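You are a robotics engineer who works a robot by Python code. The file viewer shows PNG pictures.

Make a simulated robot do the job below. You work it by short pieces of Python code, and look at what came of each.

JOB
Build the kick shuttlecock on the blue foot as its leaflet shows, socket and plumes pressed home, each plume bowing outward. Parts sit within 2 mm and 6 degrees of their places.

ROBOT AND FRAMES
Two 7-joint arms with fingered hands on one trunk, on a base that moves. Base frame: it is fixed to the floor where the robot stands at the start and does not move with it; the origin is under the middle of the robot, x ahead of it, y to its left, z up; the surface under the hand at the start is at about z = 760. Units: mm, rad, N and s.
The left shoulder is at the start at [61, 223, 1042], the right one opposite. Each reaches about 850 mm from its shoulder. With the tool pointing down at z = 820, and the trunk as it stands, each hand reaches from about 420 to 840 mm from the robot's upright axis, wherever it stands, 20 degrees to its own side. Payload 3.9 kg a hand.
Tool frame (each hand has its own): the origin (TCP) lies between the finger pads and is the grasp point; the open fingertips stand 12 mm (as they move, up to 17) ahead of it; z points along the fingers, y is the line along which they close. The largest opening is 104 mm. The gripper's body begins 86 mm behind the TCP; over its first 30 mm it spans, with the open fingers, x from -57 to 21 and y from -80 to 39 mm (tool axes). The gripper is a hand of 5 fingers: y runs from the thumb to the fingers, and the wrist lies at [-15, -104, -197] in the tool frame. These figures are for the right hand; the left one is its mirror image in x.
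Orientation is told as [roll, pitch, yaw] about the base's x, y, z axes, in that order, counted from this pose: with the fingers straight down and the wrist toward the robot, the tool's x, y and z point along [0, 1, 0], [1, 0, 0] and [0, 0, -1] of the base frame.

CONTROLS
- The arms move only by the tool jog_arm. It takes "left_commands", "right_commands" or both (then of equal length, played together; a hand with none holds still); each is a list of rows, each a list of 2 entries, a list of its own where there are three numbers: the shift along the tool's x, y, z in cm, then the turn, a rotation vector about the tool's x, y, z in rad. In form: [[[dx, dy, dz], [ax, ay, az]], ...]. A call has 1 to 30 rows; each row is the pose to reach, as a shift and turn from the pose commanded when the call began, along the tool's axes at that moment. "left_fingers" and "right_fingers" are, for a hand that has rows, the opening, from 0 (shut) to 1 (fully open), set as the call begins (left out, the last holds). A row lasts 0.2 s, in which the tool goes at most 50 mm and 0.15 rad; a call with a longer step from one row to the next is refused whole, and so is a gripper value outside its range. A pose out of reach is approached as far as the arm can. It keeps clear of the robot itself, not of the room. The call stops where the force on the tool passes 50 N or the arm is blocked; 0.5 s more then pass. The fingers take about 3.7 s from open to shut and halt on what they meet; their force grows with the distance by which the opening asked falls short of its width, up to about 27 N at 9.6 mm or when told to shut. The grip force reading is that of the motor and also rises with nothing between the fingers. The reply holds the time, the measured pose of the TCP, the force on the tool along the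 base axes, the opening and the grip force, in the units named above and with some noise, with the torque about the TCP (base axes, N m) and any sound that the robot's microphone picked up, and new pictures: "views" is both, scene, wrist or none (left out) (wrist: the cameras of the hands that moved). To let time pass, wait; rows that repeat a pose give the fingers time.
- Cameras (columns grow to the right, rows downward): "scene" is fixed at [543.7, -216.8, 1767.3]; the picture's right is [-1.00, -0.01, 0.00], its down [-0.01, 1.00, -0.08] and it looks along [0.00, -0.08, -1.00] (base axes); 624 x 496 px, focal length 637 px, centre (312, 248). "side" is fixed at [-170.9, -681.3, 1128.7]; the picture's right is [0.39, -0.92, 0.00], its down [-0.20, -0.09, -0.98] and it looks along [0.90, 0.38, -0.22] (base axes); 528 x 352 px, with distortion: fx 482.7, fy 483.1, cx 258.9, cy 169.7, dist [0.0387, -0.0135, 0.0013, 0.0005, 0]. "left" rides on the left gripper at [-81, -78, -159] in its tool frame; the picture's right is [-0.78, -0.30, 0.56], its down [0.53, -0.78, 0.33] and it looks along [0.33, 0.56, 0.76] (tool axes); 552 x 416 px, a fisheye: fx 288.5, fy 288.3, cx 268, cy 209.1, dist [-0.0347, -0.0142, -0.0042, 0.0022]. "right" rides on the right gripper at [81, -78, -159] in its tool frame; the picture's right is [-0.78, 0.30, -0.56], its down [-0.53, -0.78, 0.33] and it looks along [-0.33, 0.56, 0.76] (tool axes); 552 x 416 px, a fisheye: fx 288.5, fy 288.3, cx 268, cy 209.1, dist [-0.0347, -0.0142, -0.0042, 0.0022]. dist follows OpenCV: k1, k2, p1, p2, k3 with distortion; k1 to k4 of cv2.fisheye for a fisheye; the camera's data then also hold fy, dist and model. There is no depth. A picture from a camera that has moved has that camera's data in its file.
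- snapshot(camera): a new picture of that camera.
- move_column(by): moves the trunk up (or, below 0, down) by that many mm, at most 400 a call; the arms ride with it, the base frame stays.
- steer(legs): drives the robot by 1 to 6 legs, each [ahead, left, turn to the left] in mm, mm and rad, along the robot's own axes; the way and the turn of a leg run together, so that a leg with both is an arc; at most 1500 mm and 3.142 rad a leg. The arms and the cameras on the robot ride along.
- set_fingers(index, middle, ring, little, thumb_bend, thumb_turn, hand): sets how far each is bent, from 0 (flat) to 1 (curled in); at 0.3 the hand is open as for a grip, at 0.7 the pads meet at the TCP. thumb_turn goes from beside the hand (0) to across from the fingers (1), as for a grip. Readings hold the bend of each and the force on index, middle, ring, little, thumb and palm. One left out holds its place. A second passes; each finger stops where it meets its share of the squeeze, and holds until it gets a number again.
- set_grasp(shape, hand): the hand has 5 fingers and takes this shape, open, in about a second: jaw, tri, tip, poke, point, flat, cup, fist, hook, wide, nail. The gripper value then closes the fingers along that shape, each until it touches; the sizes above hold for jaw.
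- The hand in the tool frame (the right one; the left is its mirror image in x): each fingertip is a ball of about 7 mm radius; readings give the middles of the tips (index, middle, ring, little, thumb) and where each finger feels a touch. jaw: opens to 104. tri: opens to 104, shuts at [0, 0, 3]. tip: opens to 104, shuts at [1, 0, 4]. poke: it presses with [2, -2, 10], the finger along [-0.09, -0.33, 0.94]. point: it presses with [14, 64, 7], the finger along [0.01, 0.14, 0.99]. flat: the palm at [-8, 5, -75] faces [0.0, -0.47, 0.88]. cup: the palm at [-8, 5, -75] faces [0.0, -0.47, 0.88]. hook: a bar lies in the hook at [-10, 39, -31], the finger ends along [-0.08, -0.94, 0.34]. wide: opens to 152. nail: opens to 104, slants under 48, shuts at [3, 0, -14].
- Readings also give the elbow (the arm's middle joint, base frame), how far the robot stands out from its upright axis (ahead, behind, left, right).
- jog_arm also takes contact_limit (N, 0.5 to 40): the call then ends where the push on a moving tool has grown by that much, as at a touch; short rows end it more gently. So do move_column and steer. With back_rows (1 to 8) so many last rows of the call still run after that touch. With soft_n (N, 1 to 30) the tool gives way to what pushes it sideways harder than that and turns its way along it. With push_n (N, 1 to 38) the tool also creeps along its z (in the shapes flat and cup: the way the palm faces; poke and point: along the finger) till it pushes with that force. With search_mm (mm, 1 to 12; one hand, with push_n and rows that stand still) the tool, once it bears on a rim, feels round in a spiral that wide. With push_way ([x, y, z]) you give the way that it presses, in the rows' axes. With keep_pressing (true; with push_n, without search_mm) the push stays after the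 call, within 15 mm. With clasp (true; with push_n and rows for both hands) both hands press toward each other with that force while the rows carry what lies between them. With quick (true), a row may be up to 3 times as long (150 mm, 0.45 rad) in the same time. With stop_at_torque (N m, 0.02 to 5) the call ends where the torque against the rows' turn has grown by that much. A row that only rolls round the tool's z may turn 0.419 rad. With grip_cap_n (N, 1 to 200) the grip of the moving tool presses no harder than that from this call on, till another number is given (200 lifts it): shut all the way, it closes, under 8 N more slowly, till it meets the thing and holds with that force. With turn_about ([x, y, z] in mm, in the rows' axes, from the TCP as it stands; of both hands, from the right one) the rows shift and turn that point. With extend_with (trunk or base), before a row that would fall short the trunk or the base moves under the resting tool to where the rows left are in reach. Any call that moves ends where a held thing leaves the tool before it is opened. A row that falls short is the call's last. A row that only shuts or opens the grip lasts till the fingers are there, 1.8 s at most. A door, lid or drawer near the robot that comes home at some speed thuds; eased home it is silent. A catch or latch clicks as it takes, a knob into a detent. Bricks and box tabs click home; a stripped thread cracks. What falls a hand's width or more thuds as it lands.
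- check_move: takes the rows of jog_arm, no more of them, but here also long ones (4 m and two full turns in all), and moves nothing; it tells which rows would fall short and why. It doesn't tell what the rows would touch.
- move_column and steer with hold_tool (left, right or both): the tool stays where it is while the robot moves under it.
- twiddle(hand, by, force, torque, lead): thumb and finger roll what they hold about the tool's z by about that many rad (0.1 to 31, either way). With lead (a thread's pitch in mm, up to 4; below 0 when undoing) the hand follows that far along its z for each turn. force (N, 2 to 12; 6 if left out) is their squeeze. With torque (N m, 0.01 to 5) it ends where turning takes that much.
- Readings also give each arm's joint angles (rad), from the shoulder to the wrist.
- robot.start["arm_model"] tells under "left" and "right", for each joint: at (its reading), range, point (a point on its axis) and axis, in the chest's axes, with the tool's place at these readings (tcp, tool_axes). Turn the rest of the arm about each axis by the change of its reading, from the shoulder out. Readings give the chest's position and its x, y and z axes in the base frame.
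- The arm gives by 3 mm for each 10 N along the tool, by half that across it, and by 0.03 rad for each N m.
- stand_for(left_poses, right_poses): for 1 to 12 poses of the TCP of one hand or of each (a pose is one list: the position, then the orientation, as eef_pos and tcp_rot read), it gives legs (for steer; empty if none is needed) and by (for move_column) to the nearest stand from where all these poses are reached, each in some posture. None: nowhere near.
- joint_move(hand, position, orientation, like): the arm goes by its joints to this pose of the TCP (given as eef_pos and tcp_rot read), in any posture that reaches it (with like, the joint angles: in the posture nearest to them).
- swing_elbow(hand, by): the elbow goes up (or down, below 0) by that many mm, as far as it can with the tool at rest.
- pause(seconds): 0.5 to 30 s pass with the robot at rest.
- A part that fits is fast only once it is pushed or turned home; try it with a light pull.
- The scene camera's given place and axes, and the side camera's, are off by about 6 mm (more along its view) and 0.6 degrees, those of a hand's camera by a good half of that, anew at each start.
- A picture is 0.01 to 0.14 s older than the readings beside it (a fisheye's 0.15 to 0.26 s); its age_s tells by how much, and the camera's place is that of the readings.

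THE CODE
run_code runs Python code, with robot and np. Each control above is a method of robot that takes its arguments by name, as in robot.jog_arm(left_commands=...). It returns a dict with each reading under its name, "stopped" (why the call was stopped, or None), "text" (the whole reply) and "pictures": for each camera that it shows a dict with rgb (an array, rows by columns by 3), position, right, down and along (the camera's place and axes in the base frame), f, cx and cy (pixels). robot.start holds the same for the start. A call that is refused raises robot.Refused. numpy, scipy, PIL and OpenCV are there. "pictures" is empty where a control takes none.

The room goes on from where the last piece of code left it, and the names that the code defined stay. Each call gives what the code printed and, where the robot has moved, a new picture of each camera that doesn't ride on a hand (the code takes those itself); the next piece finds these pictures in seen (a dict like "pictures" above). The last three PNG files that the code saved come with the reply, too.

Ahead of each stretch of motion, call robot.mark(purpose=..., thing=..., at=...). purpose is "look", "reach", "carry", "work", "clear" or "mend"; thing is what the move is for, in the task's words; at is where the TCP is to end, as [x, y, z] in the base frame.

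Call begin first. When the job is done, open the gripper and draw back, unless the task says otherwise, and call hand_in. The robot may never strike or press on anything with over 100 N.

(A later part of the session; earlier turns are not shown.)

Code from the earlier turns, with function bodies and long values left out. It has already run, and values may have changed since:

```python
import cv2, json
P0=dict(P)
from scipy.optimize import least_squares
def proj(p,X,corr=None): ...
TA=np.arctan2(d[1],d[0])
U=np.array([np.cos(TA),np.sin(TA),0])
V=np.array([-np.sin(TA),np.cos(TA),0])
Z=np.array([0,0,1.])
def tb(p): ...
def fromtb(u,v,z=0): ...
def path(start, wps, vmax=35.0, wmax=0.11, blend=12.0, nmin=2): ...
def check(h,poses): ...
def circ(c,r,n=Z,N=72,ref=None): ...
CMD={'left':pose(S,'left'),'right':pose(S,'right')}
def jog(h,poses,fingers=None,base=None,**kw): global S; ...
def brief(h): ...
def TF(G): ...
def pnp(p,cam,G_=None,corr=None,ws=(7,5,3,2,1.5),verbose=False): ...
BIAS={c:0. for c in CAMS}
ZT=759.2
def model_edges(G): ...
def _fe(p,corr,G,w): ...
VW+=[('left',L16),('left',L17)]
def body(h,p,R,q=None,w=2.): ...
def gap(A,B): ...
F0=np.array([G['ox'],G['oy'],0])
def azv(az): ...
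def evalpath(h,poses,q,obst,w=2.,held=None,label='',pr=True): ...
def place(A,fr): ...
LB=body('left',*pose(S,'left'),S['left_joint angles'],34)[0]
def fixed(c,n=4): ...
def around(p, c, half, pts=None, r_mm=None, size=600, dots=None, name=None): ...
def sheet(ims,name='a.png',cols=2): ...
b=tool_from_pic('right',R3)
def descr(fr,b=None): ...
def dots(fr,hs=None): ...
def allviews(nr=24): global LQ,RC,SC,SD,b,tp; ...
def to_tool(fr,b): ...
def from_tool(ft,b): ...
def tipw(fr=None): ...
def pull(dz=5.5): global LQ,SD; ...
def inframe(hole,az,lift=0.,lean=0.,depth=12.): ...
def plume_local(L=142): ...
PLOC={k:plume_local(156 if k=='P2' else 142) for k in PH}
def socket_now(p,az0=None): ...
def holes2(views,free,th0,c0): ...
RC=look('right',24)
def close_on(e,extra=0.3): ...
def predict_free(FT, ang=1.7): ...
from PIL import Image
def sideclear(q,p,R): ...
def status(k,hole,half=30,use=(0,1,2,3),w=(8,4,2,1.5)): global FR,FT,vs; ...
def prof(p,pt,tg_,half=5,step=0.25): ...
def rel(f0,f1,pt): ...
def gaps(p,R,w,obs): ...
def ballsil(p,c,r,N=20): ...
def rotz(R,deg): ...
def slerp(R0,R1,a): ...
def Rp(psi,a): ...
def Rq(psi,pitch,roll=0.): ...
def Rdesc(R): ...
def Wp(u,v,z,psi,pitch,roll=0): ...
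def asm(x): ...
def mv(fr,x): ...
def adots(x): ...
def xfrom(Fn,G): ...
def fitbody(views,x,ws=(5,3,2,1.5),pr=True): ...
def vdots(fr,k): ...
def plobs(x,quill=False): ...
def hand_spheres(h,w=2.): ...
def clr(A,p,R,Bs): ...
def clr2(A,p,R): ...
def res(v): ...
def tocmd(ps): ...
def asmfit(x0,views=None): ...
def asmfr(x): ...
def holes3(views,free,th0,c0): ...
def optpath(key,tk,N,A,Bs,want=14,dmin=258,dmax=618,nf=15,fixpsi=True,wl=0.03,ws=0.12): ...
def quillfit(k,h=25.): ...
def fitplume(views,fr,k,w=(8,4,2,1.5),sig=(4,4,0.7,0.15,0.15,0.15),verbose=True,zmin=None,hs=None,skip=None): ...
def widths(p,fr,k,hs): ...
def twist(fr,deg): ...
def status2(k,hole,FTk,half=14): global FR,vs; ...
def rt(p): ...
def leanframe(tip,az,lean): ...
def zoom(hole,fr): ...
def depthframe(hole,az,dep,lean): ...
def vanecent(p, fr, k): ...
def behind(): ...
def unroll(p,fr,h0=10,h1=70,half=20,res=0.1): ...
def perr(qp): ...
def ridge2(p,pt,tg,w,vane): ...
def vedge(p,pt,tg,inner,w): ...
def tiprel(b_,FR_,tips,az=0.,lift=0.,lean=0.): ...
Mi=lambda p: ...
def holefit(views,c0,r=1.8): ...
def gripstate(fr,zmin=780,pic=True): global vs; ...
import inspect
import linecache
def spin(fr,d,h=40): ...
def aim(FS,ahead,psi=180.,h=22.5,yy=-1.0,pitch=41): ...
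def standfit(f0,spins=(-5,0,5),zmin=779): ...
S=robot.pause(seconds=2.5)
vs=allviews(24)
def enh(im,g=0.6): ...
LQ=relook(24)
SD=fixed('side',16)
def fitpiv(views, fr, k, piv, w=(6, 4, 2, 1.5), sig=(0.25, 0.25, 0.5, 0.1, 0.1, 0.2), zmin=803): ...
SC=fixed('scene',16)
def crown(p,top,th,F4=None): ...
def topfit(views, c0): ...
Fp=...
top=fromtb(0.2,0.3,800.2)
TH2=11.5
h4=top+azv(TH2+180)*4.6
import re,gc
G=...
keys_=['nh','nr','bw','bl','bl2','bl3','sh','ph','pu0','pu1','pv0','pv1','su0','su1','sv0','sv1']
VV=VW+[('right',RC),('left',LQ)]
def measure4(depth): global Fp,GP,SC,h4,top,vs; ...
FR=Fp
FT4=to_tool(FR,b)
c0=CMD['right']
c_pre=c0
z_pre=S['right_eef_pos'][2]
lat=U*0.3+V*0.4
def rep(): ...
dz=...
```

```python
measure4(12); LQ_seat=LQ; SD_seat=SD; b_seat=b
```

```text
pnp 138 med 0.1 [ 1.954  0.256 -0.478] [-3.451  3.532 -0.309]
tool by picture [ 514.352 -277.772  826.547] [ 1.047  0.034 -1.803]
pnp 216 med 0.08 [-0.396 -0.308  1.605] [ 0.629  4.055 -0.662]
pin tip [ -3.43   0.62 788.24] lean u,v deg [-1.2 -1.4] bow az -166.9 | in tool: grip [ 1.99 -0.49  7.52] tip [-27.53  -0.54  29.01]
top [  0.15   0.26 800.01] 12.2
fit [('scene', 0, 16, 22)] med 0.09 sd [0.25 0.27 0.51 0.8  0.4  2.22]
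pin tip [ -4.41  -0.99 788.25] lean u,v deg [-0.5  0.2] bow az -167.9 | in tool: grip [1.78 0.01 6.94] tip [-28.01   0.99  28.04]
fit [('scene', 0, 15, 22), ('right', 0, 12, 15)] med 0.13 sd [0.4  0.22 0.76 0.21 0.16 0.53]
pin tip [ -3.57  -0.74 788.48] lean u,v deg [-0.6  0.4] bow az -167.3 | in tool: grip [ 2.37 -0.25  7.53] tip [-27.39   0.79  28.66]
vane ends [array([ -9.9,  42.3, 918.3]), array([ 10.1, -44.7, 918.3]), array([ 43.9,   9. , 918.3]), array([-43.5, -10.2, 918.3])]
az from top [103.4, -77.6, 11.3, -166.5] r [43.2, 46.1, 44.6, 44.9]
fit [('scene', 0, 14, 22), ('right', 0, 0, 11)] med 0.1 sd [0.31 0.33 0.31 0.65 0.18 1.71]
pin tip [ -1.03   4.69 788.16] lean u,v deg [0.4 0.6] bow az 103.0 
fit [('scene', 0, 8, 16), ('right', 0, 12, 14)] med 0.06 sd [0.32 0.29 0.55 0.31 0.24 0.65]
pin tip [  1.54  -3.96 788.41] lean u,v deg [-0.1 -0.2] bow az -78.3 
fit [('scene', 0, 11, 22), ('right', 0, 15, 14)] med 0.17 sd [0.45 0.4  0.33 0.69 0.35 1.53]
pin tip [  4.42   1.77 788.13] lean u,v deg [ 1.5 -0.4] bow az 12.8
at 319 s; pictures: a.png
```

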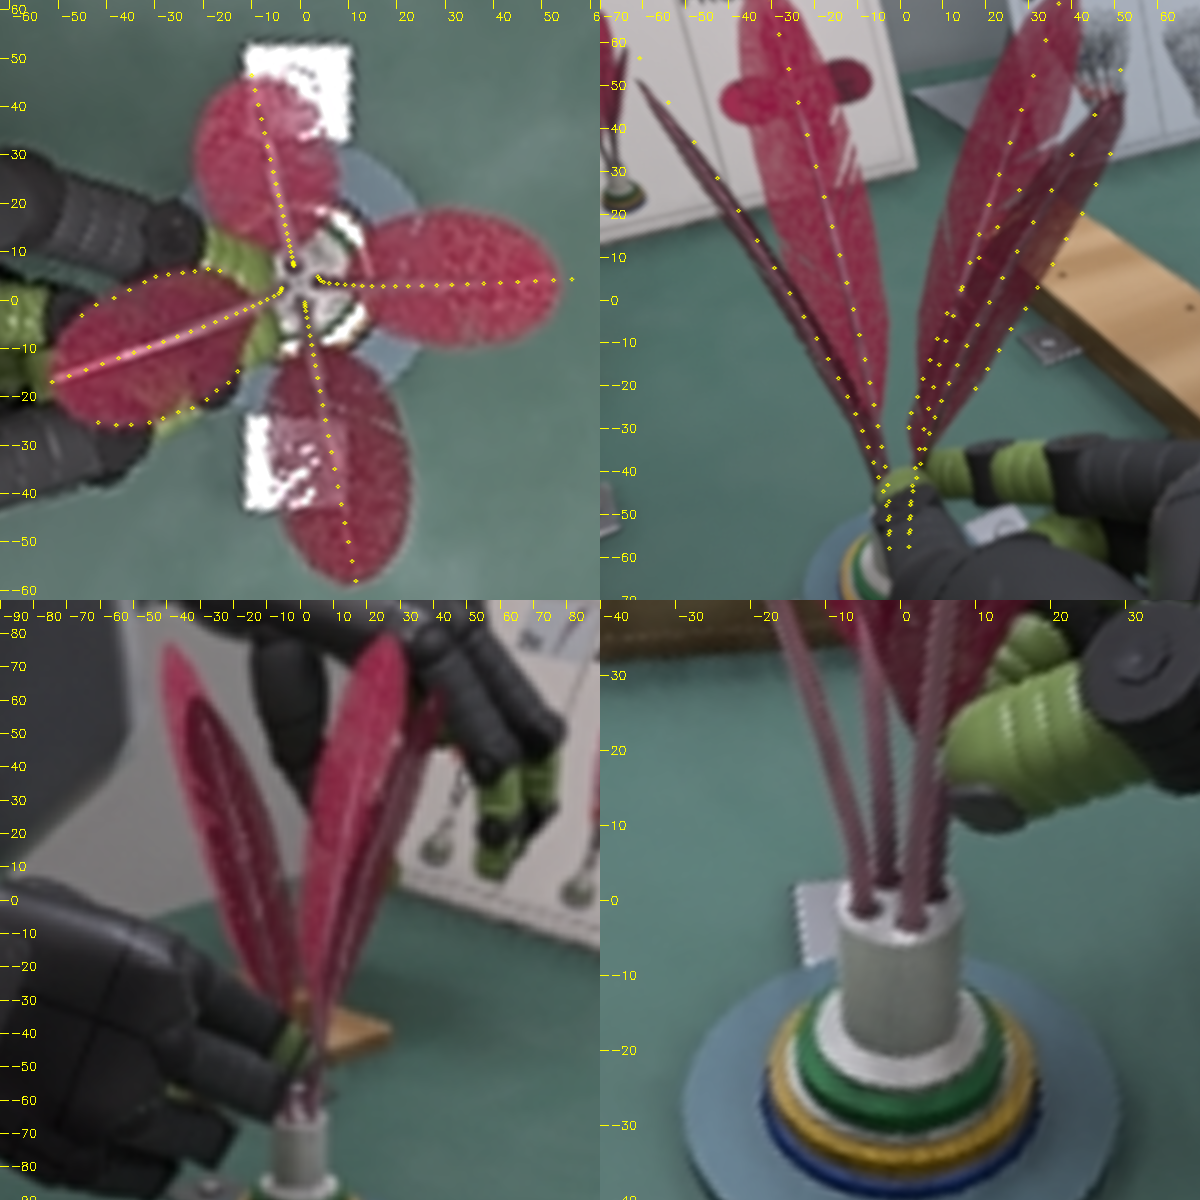

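```python
c0=CMD['right']; c_seat=c0
jog('right',[(c0[0]+Z*z_,c0[1]) for z_ in (0.8,1.8,2.6,2.6,2.6,2.6)]); rep()
vs=allviews(); print('hand rose',tb(b[0])-tb(b_seat[0]))
def shift(p0,p1,c,half):
    a=cv2.cvtColor(around(p0,c,half,size=300),cv2.COLOR_RGB2GRAY).astype(np.float32)[40:,50:]; b_=cv2.cvtColor(around(p1,c,half,size=300),cv2.COLOR_RGB2GRAY).astype(np.float32)[40:,50:]
    W_=np.eye(2,3,dtype=np.float32); cc,W_=cv2.findTransformECC(a,b_,W_,cv2.MOTION_TRANSLATION); return (W_[:,2]*[1,-1]*2*half/300).round(2),round(cc,3)
print('socket top',shift(LQ_seat,LQ,top-Z*3,9),'discs',shift(LQ_seat,LQ,top-Z*28,15),'side',shift(SD_seat,SD,top-Z*26,15))
sheet([around(LQ_seat,top-Z*15,35),around(LQ,top-Z*15,35),around(SD_seat,top-Z*15,35),around(SD,top-Z*15,35)],'a.png')
```

```text
320.2 None dz -0.4 cmd -0.4 F [-0.49, 0.14, -0.37] [-0.4, 0.0, 0.1] ff [3.4, 0.0, 0.0, 0.1, 3.3, 0.0] [0.6, 6.0, 3.8] [0.6, -6.5, 2.9] [[3.2, 1.1, 5.1], None, None, None, [2.3, -0.6, 5.0]] None
pnp 138 med 0.08 [ 1.574  0.047 -0.097] [-7.193  2.265  0.964]
tool by picture [ 514.181 -278.085  828.885] [ 1.046  0.034 -1.803]
pnp 214 med 0.07 [-0.357 -0.355  1.613] [ 0.515  3.669 -0.519]
hand rose [-0.069 -0.35   2.338]
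socket top (array([0.17, 1.64]), 0.976) discs (array([0.61, 1.86]), 0.981) side (array([-0.09,  1.2 ]), 0.975)
at 320 s; pictures: scene, side, a.png
```

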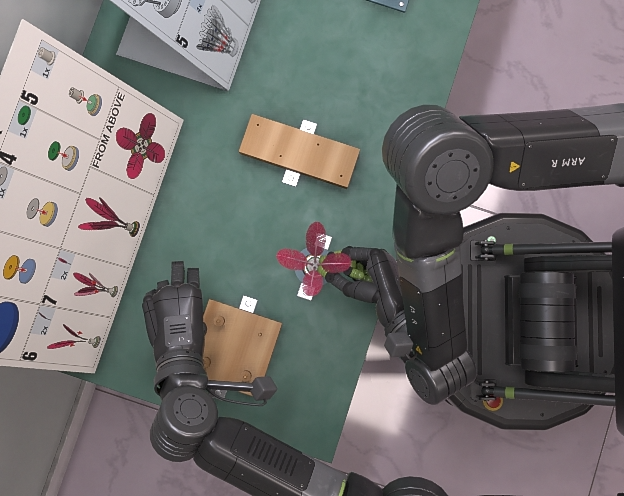

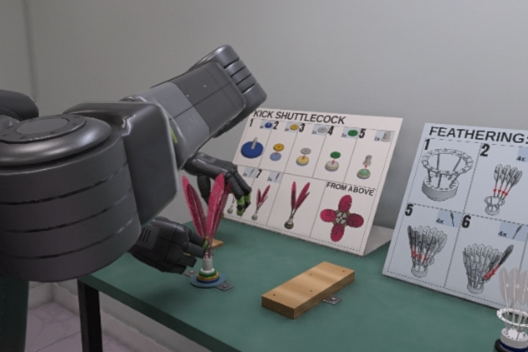

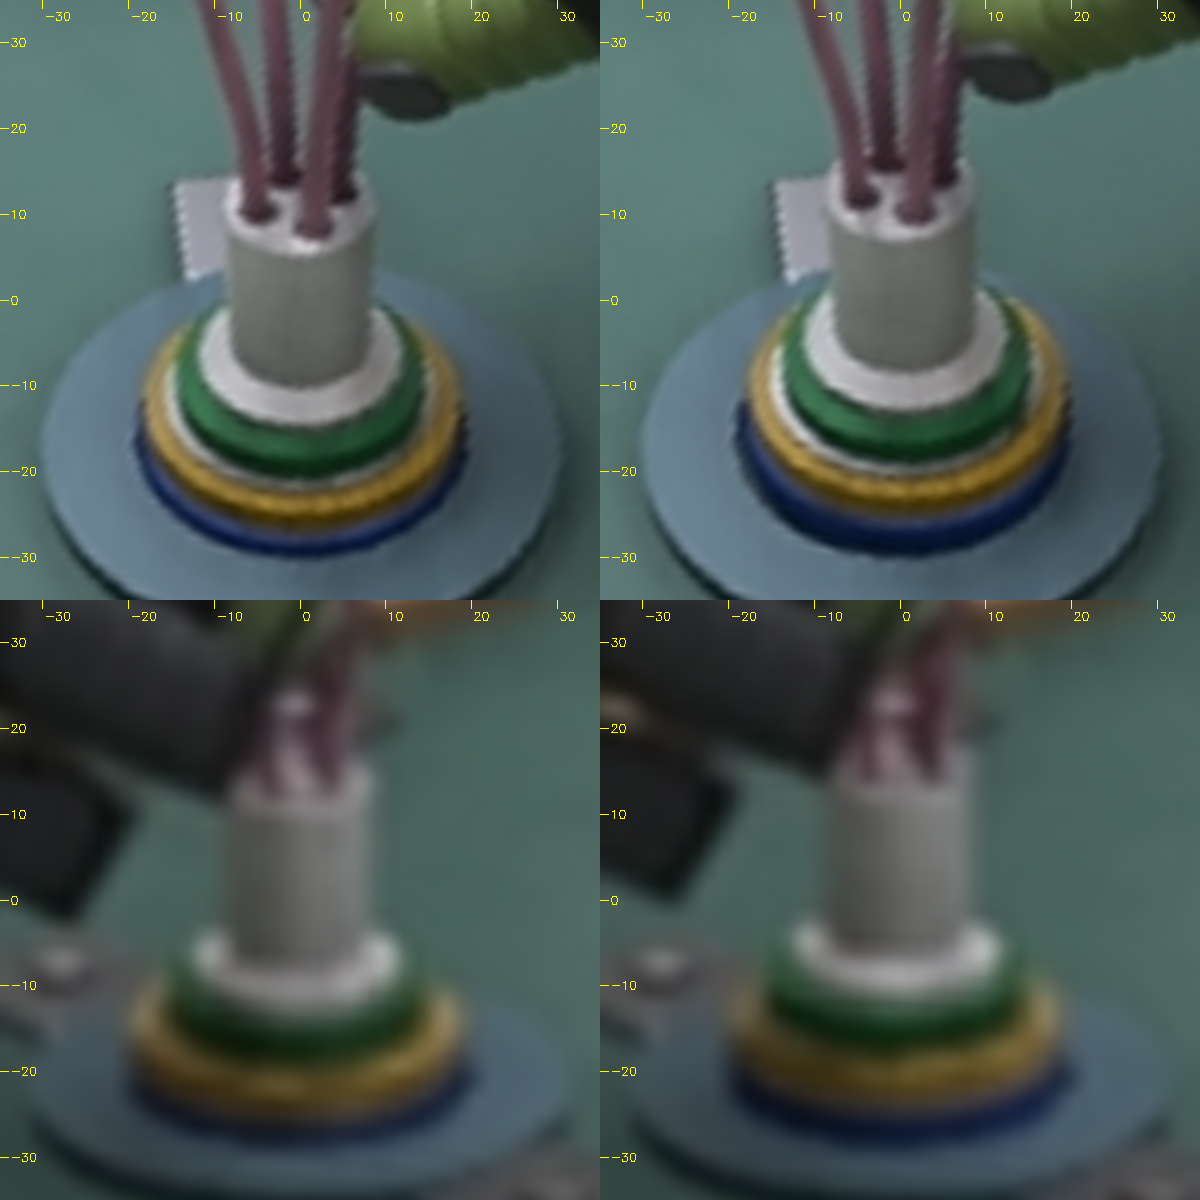

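```python
jog('right',[(c_seat[0]+Z*z_,c_seat[1]) for z_ in (1.8,0.8,0.1,0.1,0.1)]); rep()
robot.mark(purpose='clear',thing='fourth plume',at=[float(x) for x in fromtb(-75,-25,850)])
c0=CMD['right']; back=azv(188)
jog('right',[(c0[0]+back*d_,c0[1]) for d_ in (0,0,0,0.8,2,3)],fingers=0.125); rep(); brief('right')
vs=allviews()
print('socket top',shift(LQ_seat,LQ,top-Z*3,9),'discs',shift(LQ_seat,LQ,top-Z*28,15))
sheet([around(SC,top+Z*50,62),around(RC,top+Z*50,60),around(SC,top+Z*25,28),around(LQ,top,40)],'a.png')
```

```text
321.3 None dz -2.6 cmd -2.9 F [-0.57, -0.06, 1.52] [-1.3, 0.4, 2.2] ff [3.7, 0.0, 0.1, 0.0, 3.6, 0.0] [0.6, 6.0, 3.8] [0.6, -6.5, 2.9] [[2.4, 1.2, 4.9], None, None, None, [1.9, -0.5, 4.7]] None
323.6 None dz -2.7 cmd -2.9 F None [-0.2, -0.4, -0.9] ff [0.0, 0.0, 0.1, 0.0, 0.0, 0.0] [0.7, 14.0, 3.9] [-0.6, -14.7, 3.8] None None
t 323.6 stop: None | pos [512.4, -279.0, 828.2] rot [1.051, 0.03, -1.803] err [ 0.3 -1.5  0.6] [ 1. -4.  5.] F [-0.2, -0.4, -0.9] w 12.0 g 0.0 ff [0.0, 0.0, 0.1, 0.0, 0.0, 0.0] elbow [405.7, -376.4, 1097.3]
   q [1.96, -0.07, -2.175, 1.855, 1.251, -2.014, -2.197] tips [[0.7, 14.0, 3.9], [-8.2, -3.6, -46.4], [-0.6, -14.7, 3.8]] {}
pnp 132 med 0.08 [-0.276 -0.6    1.126] [-7.189  2.2    0.354]
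tool by picture [ 513.099 -278.251  825.899] [ 1.045  0.035 -1.803]
pnp 214 med 0.08 [-0.397 -0.295  1.608] [ 0.17   3.944 -0.691]
socket top (array([0.86, 0.78]), 0.947) discs (array([0.94, 0.85]), 0.963)
at 324 s; pictures: scene, side, a.png
```

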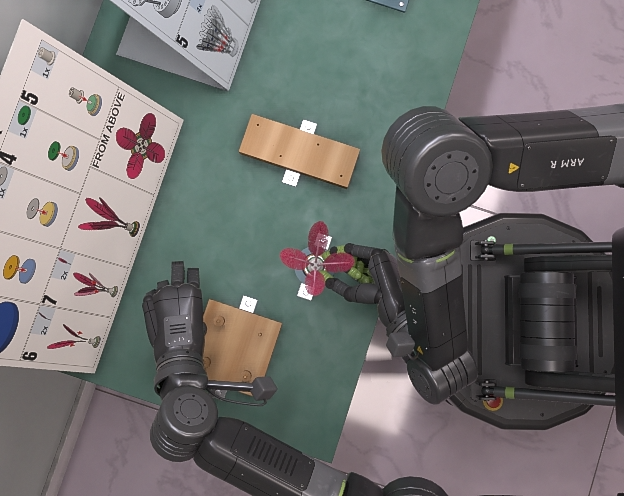

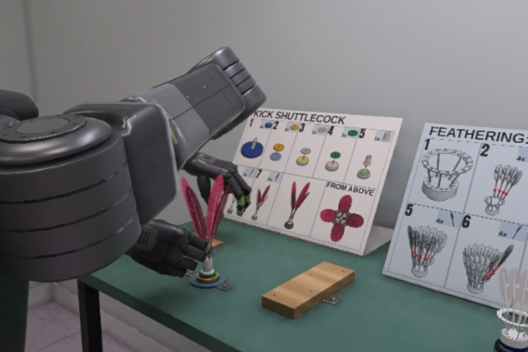

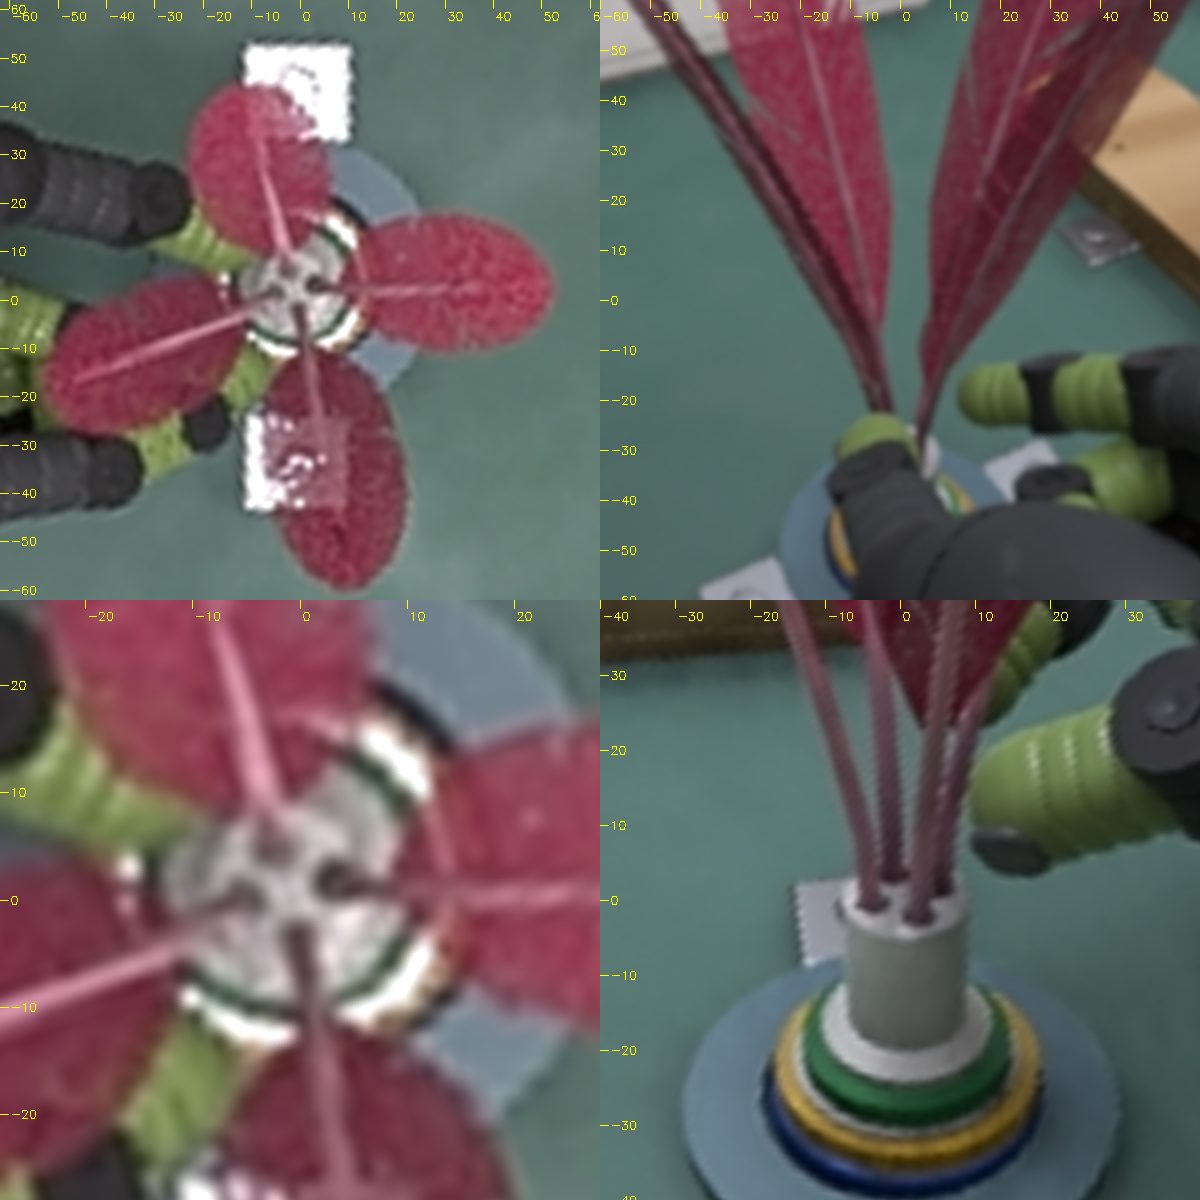

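```python
top=holes3([(SC,[0,1,2,3]),(LQ,[0,1,2,3])],[0,90,180,270],TH2,top-U-V)[0]; print(tb(top))
IN4={k:place(PLOC[k],inframe(top+azv(TH2+a)*4.6,TH2+a)) for a,k in ((90,'P4'),(-90,'P3'),(0,'P2'),(180,'P1'))}
c0=CMD['right']; off=c0[0]-b[0]; dR=b[1].T@c0[1]
for end in ((-95,-30,850,0,42,0),(-100,-60,870,0,48,0),(-110,-50,860,0,50,0)):
    ps=path(b,[(b[0]+azv(187)*35,b[1]),Wp(*end)],vmax=14,blend=8)
    q=evalpath('right',ps[2:],np.array(S['right_joint angles']),{**IN4,'left':LB},w=40); print(q.round(2)); check('right',tocmd(ps))
    A,n_=body('right',*ps[-1],q,60); print('end gap',{k:round(float(gap(A,B)[0])) for k,B in IN4.items()})
print('left gap',{k:round(float(gap(LB,B)[0])) for k,B in IN4.items()})
```

```text
[ -0.764  -0.463 800.278]
 7 ik True margin 0.02 j 6 elbow [-115. -119. 1160.] {'table': (39.0, 'little', 0), 'P4': (30.7, 'thumb', 0), 'P3': (32.1, 'index', 0), 'P2': (42.6, 'thumb', 0), 'P1': (29.1, 'index', 0)}
[ 2.16 -0.12 -2.11  2.03  1.67 -1.89 -2.13]
every row is in reach
end gap {'P4': 70, 'P3': 81, 'P2': 93, 'P1': 66}
 9 ik True margin 0.02 j 6 elbow [-112. -158. 1190.] {'table': (39.2, 'little', 0), 'P4': (31.1, 'thumb', 0), 'P3': (32.8, 'index', 0), 'P2': (43.1, 'thumb', 0), 'P1': (29.7, 'index', 0)}
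[ 2.25  0.   -2.08  2.14  1.74 -1.84 -2.22]
every row is in reach
end gap {'P4': 81, 'P3': 82, 'P2': 105, 'P1': 68}
 9 ik True margin 0.02 j 6 elbow [-111. -148. 1180.] {'table': (39.0, 'little', 0), 'P4': (30.6, 'thumb', 0), 'P3': (32.1, 'index', 0), 'P2': (42.5, 'thumb', 0), 'P1': (29.1, 'index', 0)}
[ 2.22 -0.03 -2.06  2.11  1.75 -1.84 -2.22]
every row is in reach
end gap {'P4': 87, 'P3': 92, 'P2': 111, 'P1': 79}
left gap {'P4': 103, 'P3': 160, 'P2': 117, 'P1': 155}
at 324 s; pictures: scene, side
```

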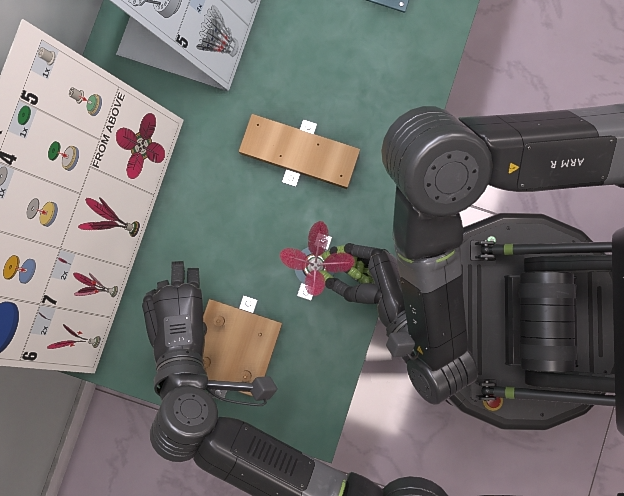

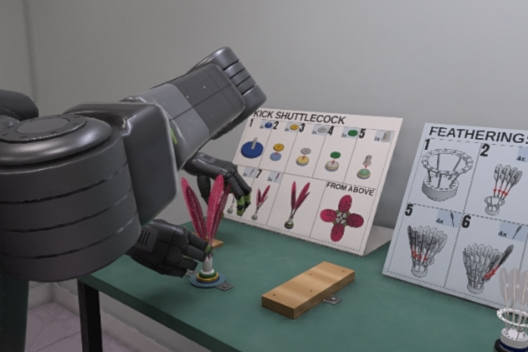

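```python
end=(-115,-105,885,-3,52,0)
ps=[(b[0]+azv(187)*d_,b[1]) for d_ in (2,7)]
ps+=path(ps[-1],[(b[0]+azv(187)*45,b[1]),Wp(*end)],vmax=18,blend=10)
q=evalpath('right',ps[1:],np.array(S['right_joint angles']),{**IN4,'left':LB},w=40); print(q.round(2))
A,n_=body('right',*ps[-1],q,70); print('end gap',{k:round(float(gap(A,B)[0])) for k,B in IN4.items()})
if check('right',tocmd(ps)):
    robot.mark(purpose='clear',thing='shuttlecock',at=[float(x) for x in ps[-1][0]])
    jog('right',tocmd(ps),fingers=0.7); brief('right')
```

```text
13 ik True margin 0.04 j 6 elbow [-111. -199. 1211.] {'table': (38.6, 'little', 0), 'P4': (16.3, 'thumb', 0), 'P3': (17.5, 'index', 0), 'P2': (27.5, 'thumb', 0), 'P1': (19.4, 'index', 0)}
[ 2.32  0.12 -2.07  2.27  1.83 -1.81 -2.21]
end gap {'P4': 115, 'P3': 101, 'P2': 133, 'P1': 86}
every row is in reach
t 326.9 stop: None | pos [386.1, -345.3, 885.1] rot [0.666, -0.014, -1.927] err [-0.7 -0.1 -1.6] [-5.  1.  3.] F [-0.3, -0.8, 0.1] w 77.0 g 0.1 ff [0.0, 0.1, 0.0, 0.0, 0.0, 0.0] elbow [362.2, -435.1, 1208.6]
   q [2.327, 0.113, -2.049, 2.276, 1.848, -1.826, -2.199] tips [[-0.7, 43.0, 3.2], [-8.2, -3.6, -46.4], [-0.3, -44.6, 2.7]] {}
at 327 s; pictures: scene, side
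```

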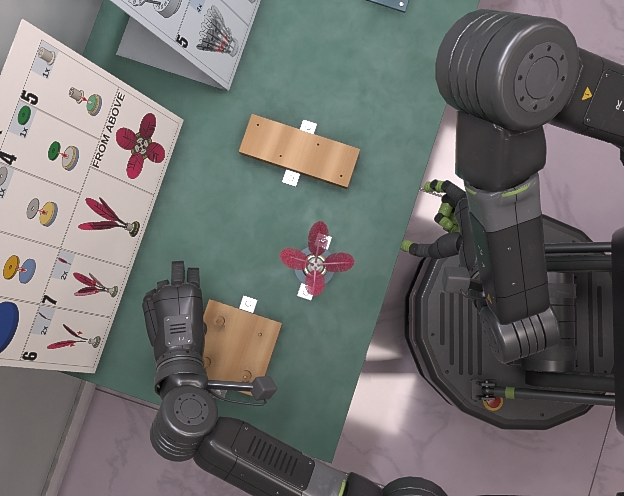

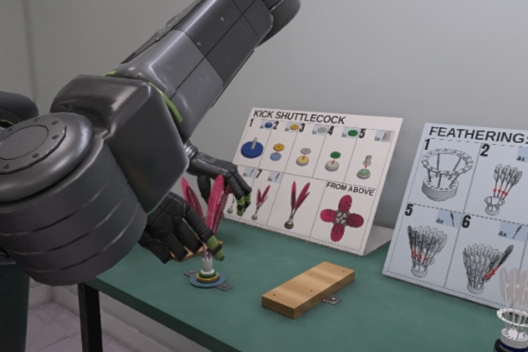

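```python
vs=allviews(); SC=fixed('scene',16)
top,th_=holes3([(SC,[0,1,2,3]),(LQ,[0,1,2,3])],[0,90,180,270],TH2,top); print('top',tb(top).round(2),'holes az',round(th_,1))
Fs,cs=crown(SC,top,th_); m_=np.mean(cs,0); print('crown middle',tb(m_).round(1),'az about it',[round(float(np.degrees(np.arctan2((c-m_)@V,(c-m_)@U))),1) for c in cs],[round(float(np.linalg.norm(c-m_)),1) for c in cs])
GP=[]
for (F_,k) in Fs:
    g_=fitpiv([SC,RC],F_,k,0,sig=(.3,.3,.5,.05,.05,.1)); descr(g_); GP.append(g_)
dd=np.vstack([dots(g_) for g_ in GP])
sheet([around(SC,top+Z*50,66),around(RC,top+Z*50,110),around(SC,top+Z*50,66,dots=dd),around(LQ,top-Z*5,42)],'a.png')
Image.fromarray(np.hstack([P0['scene']['rgb'],SC['rgb']]).astype(np.uint8)).save('b.png')
```

```text
pnp 148 med 0.08 [ 2.342 -0.287  1.056] [-6.9   -1.598  0.56 ]
tool by picture [ 384.705 -346.482  883.99 ] [ 0.665 -0.005 -1.927]
pnp 216 med 0.07 [-0.522 -0.473  1.662] [ 0.525  4.346 -0.542]
top [ -0.82  -0.47 800.23] holes az 12.0
vane ends [array([-11.2,  41.2, 918.3]), array([  9.2, -45.9, 918.3]), array([ 42.6,   8.3, 918.3]), array([-44.5, -11.5, 918.3])]
az from top [104.0, -77.5, 11.4, -165.9] r [43.0, 46.5, 44.3, 45.1]
crown middle [ -1.   -2.  918.3] az about it [103.4, -76.9, 13.3, -167.7] [44.4, 45.1, 44.8, 44.6]
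fit [('scene', 0, 13, 22), ('right', 0, 13, 18)] med 0.06 sd [0.4  0.24 0.8  0.23 0.19 0.49]
pin tip [ -1.8    4.34 787.92] lean u,v deg [-0.2  0.3] bow az 102.0 
fit [('scene', 0, 7, 17), ('right', 0, 3, 21)] med 0.05 sd [0.32 0.25 0.45 0.24 0.2  0.5 ]
pin tip [  0.24  -5.   788.29] lean u,v deg [-0.  -0.5] bow az -77.8 
fit [('scene', 0, 13, 22), ('right', 0, 10, 18)] med 0.12 sd [0.3  0.31 0.55 0.8  0.38 2.05]
pin tip [  3.66   0.66 788.39] lean u,v deg [-0.  -0.3] bow az 13.3 
fit [('scene', 0, 16, 22), ('right', 0, 16, 8)] med 0.1 sd [0.31 0.25 0.62 0.56 0.36 1.31]
pin tip [ -5.35  -1.42 788.46] lean u,v deg [ 0.  -0.3] bow az -169.6
at 327 s; pictures: a.png, b.png
```

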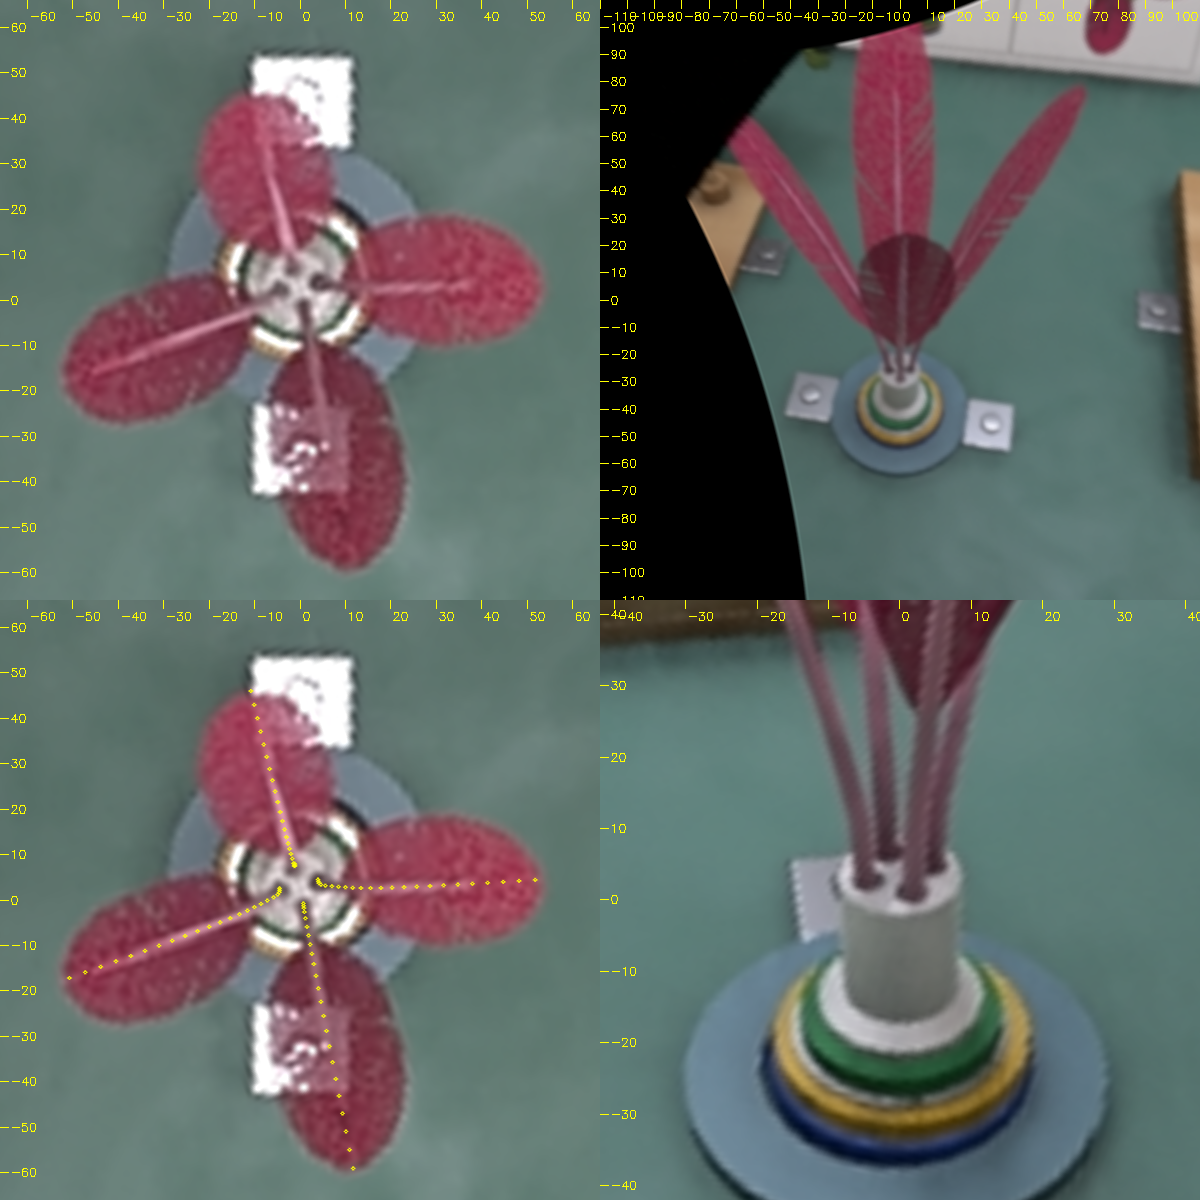

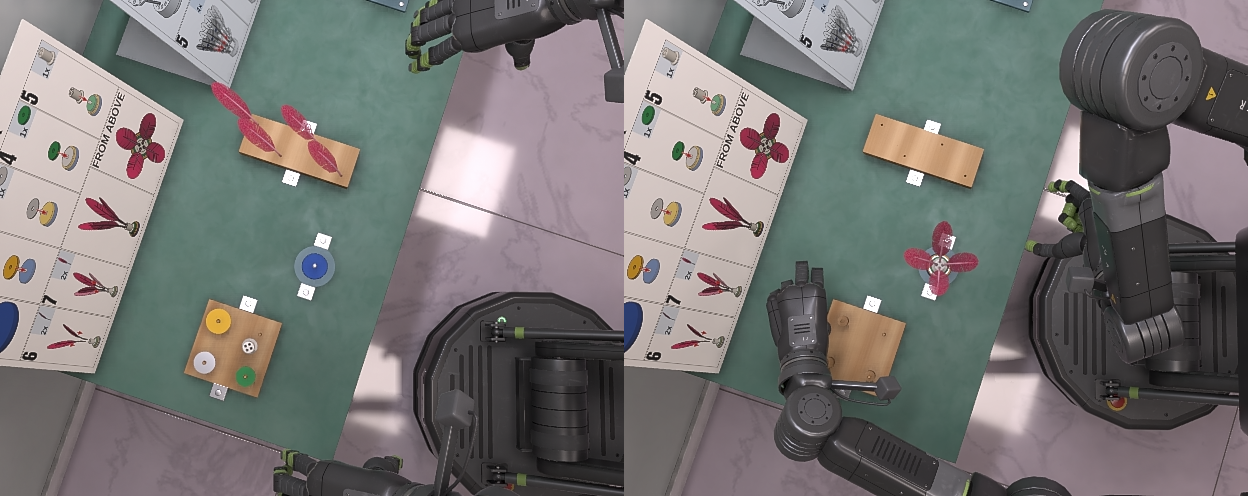

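Request:
hand_in()

```text
Handed in.
```

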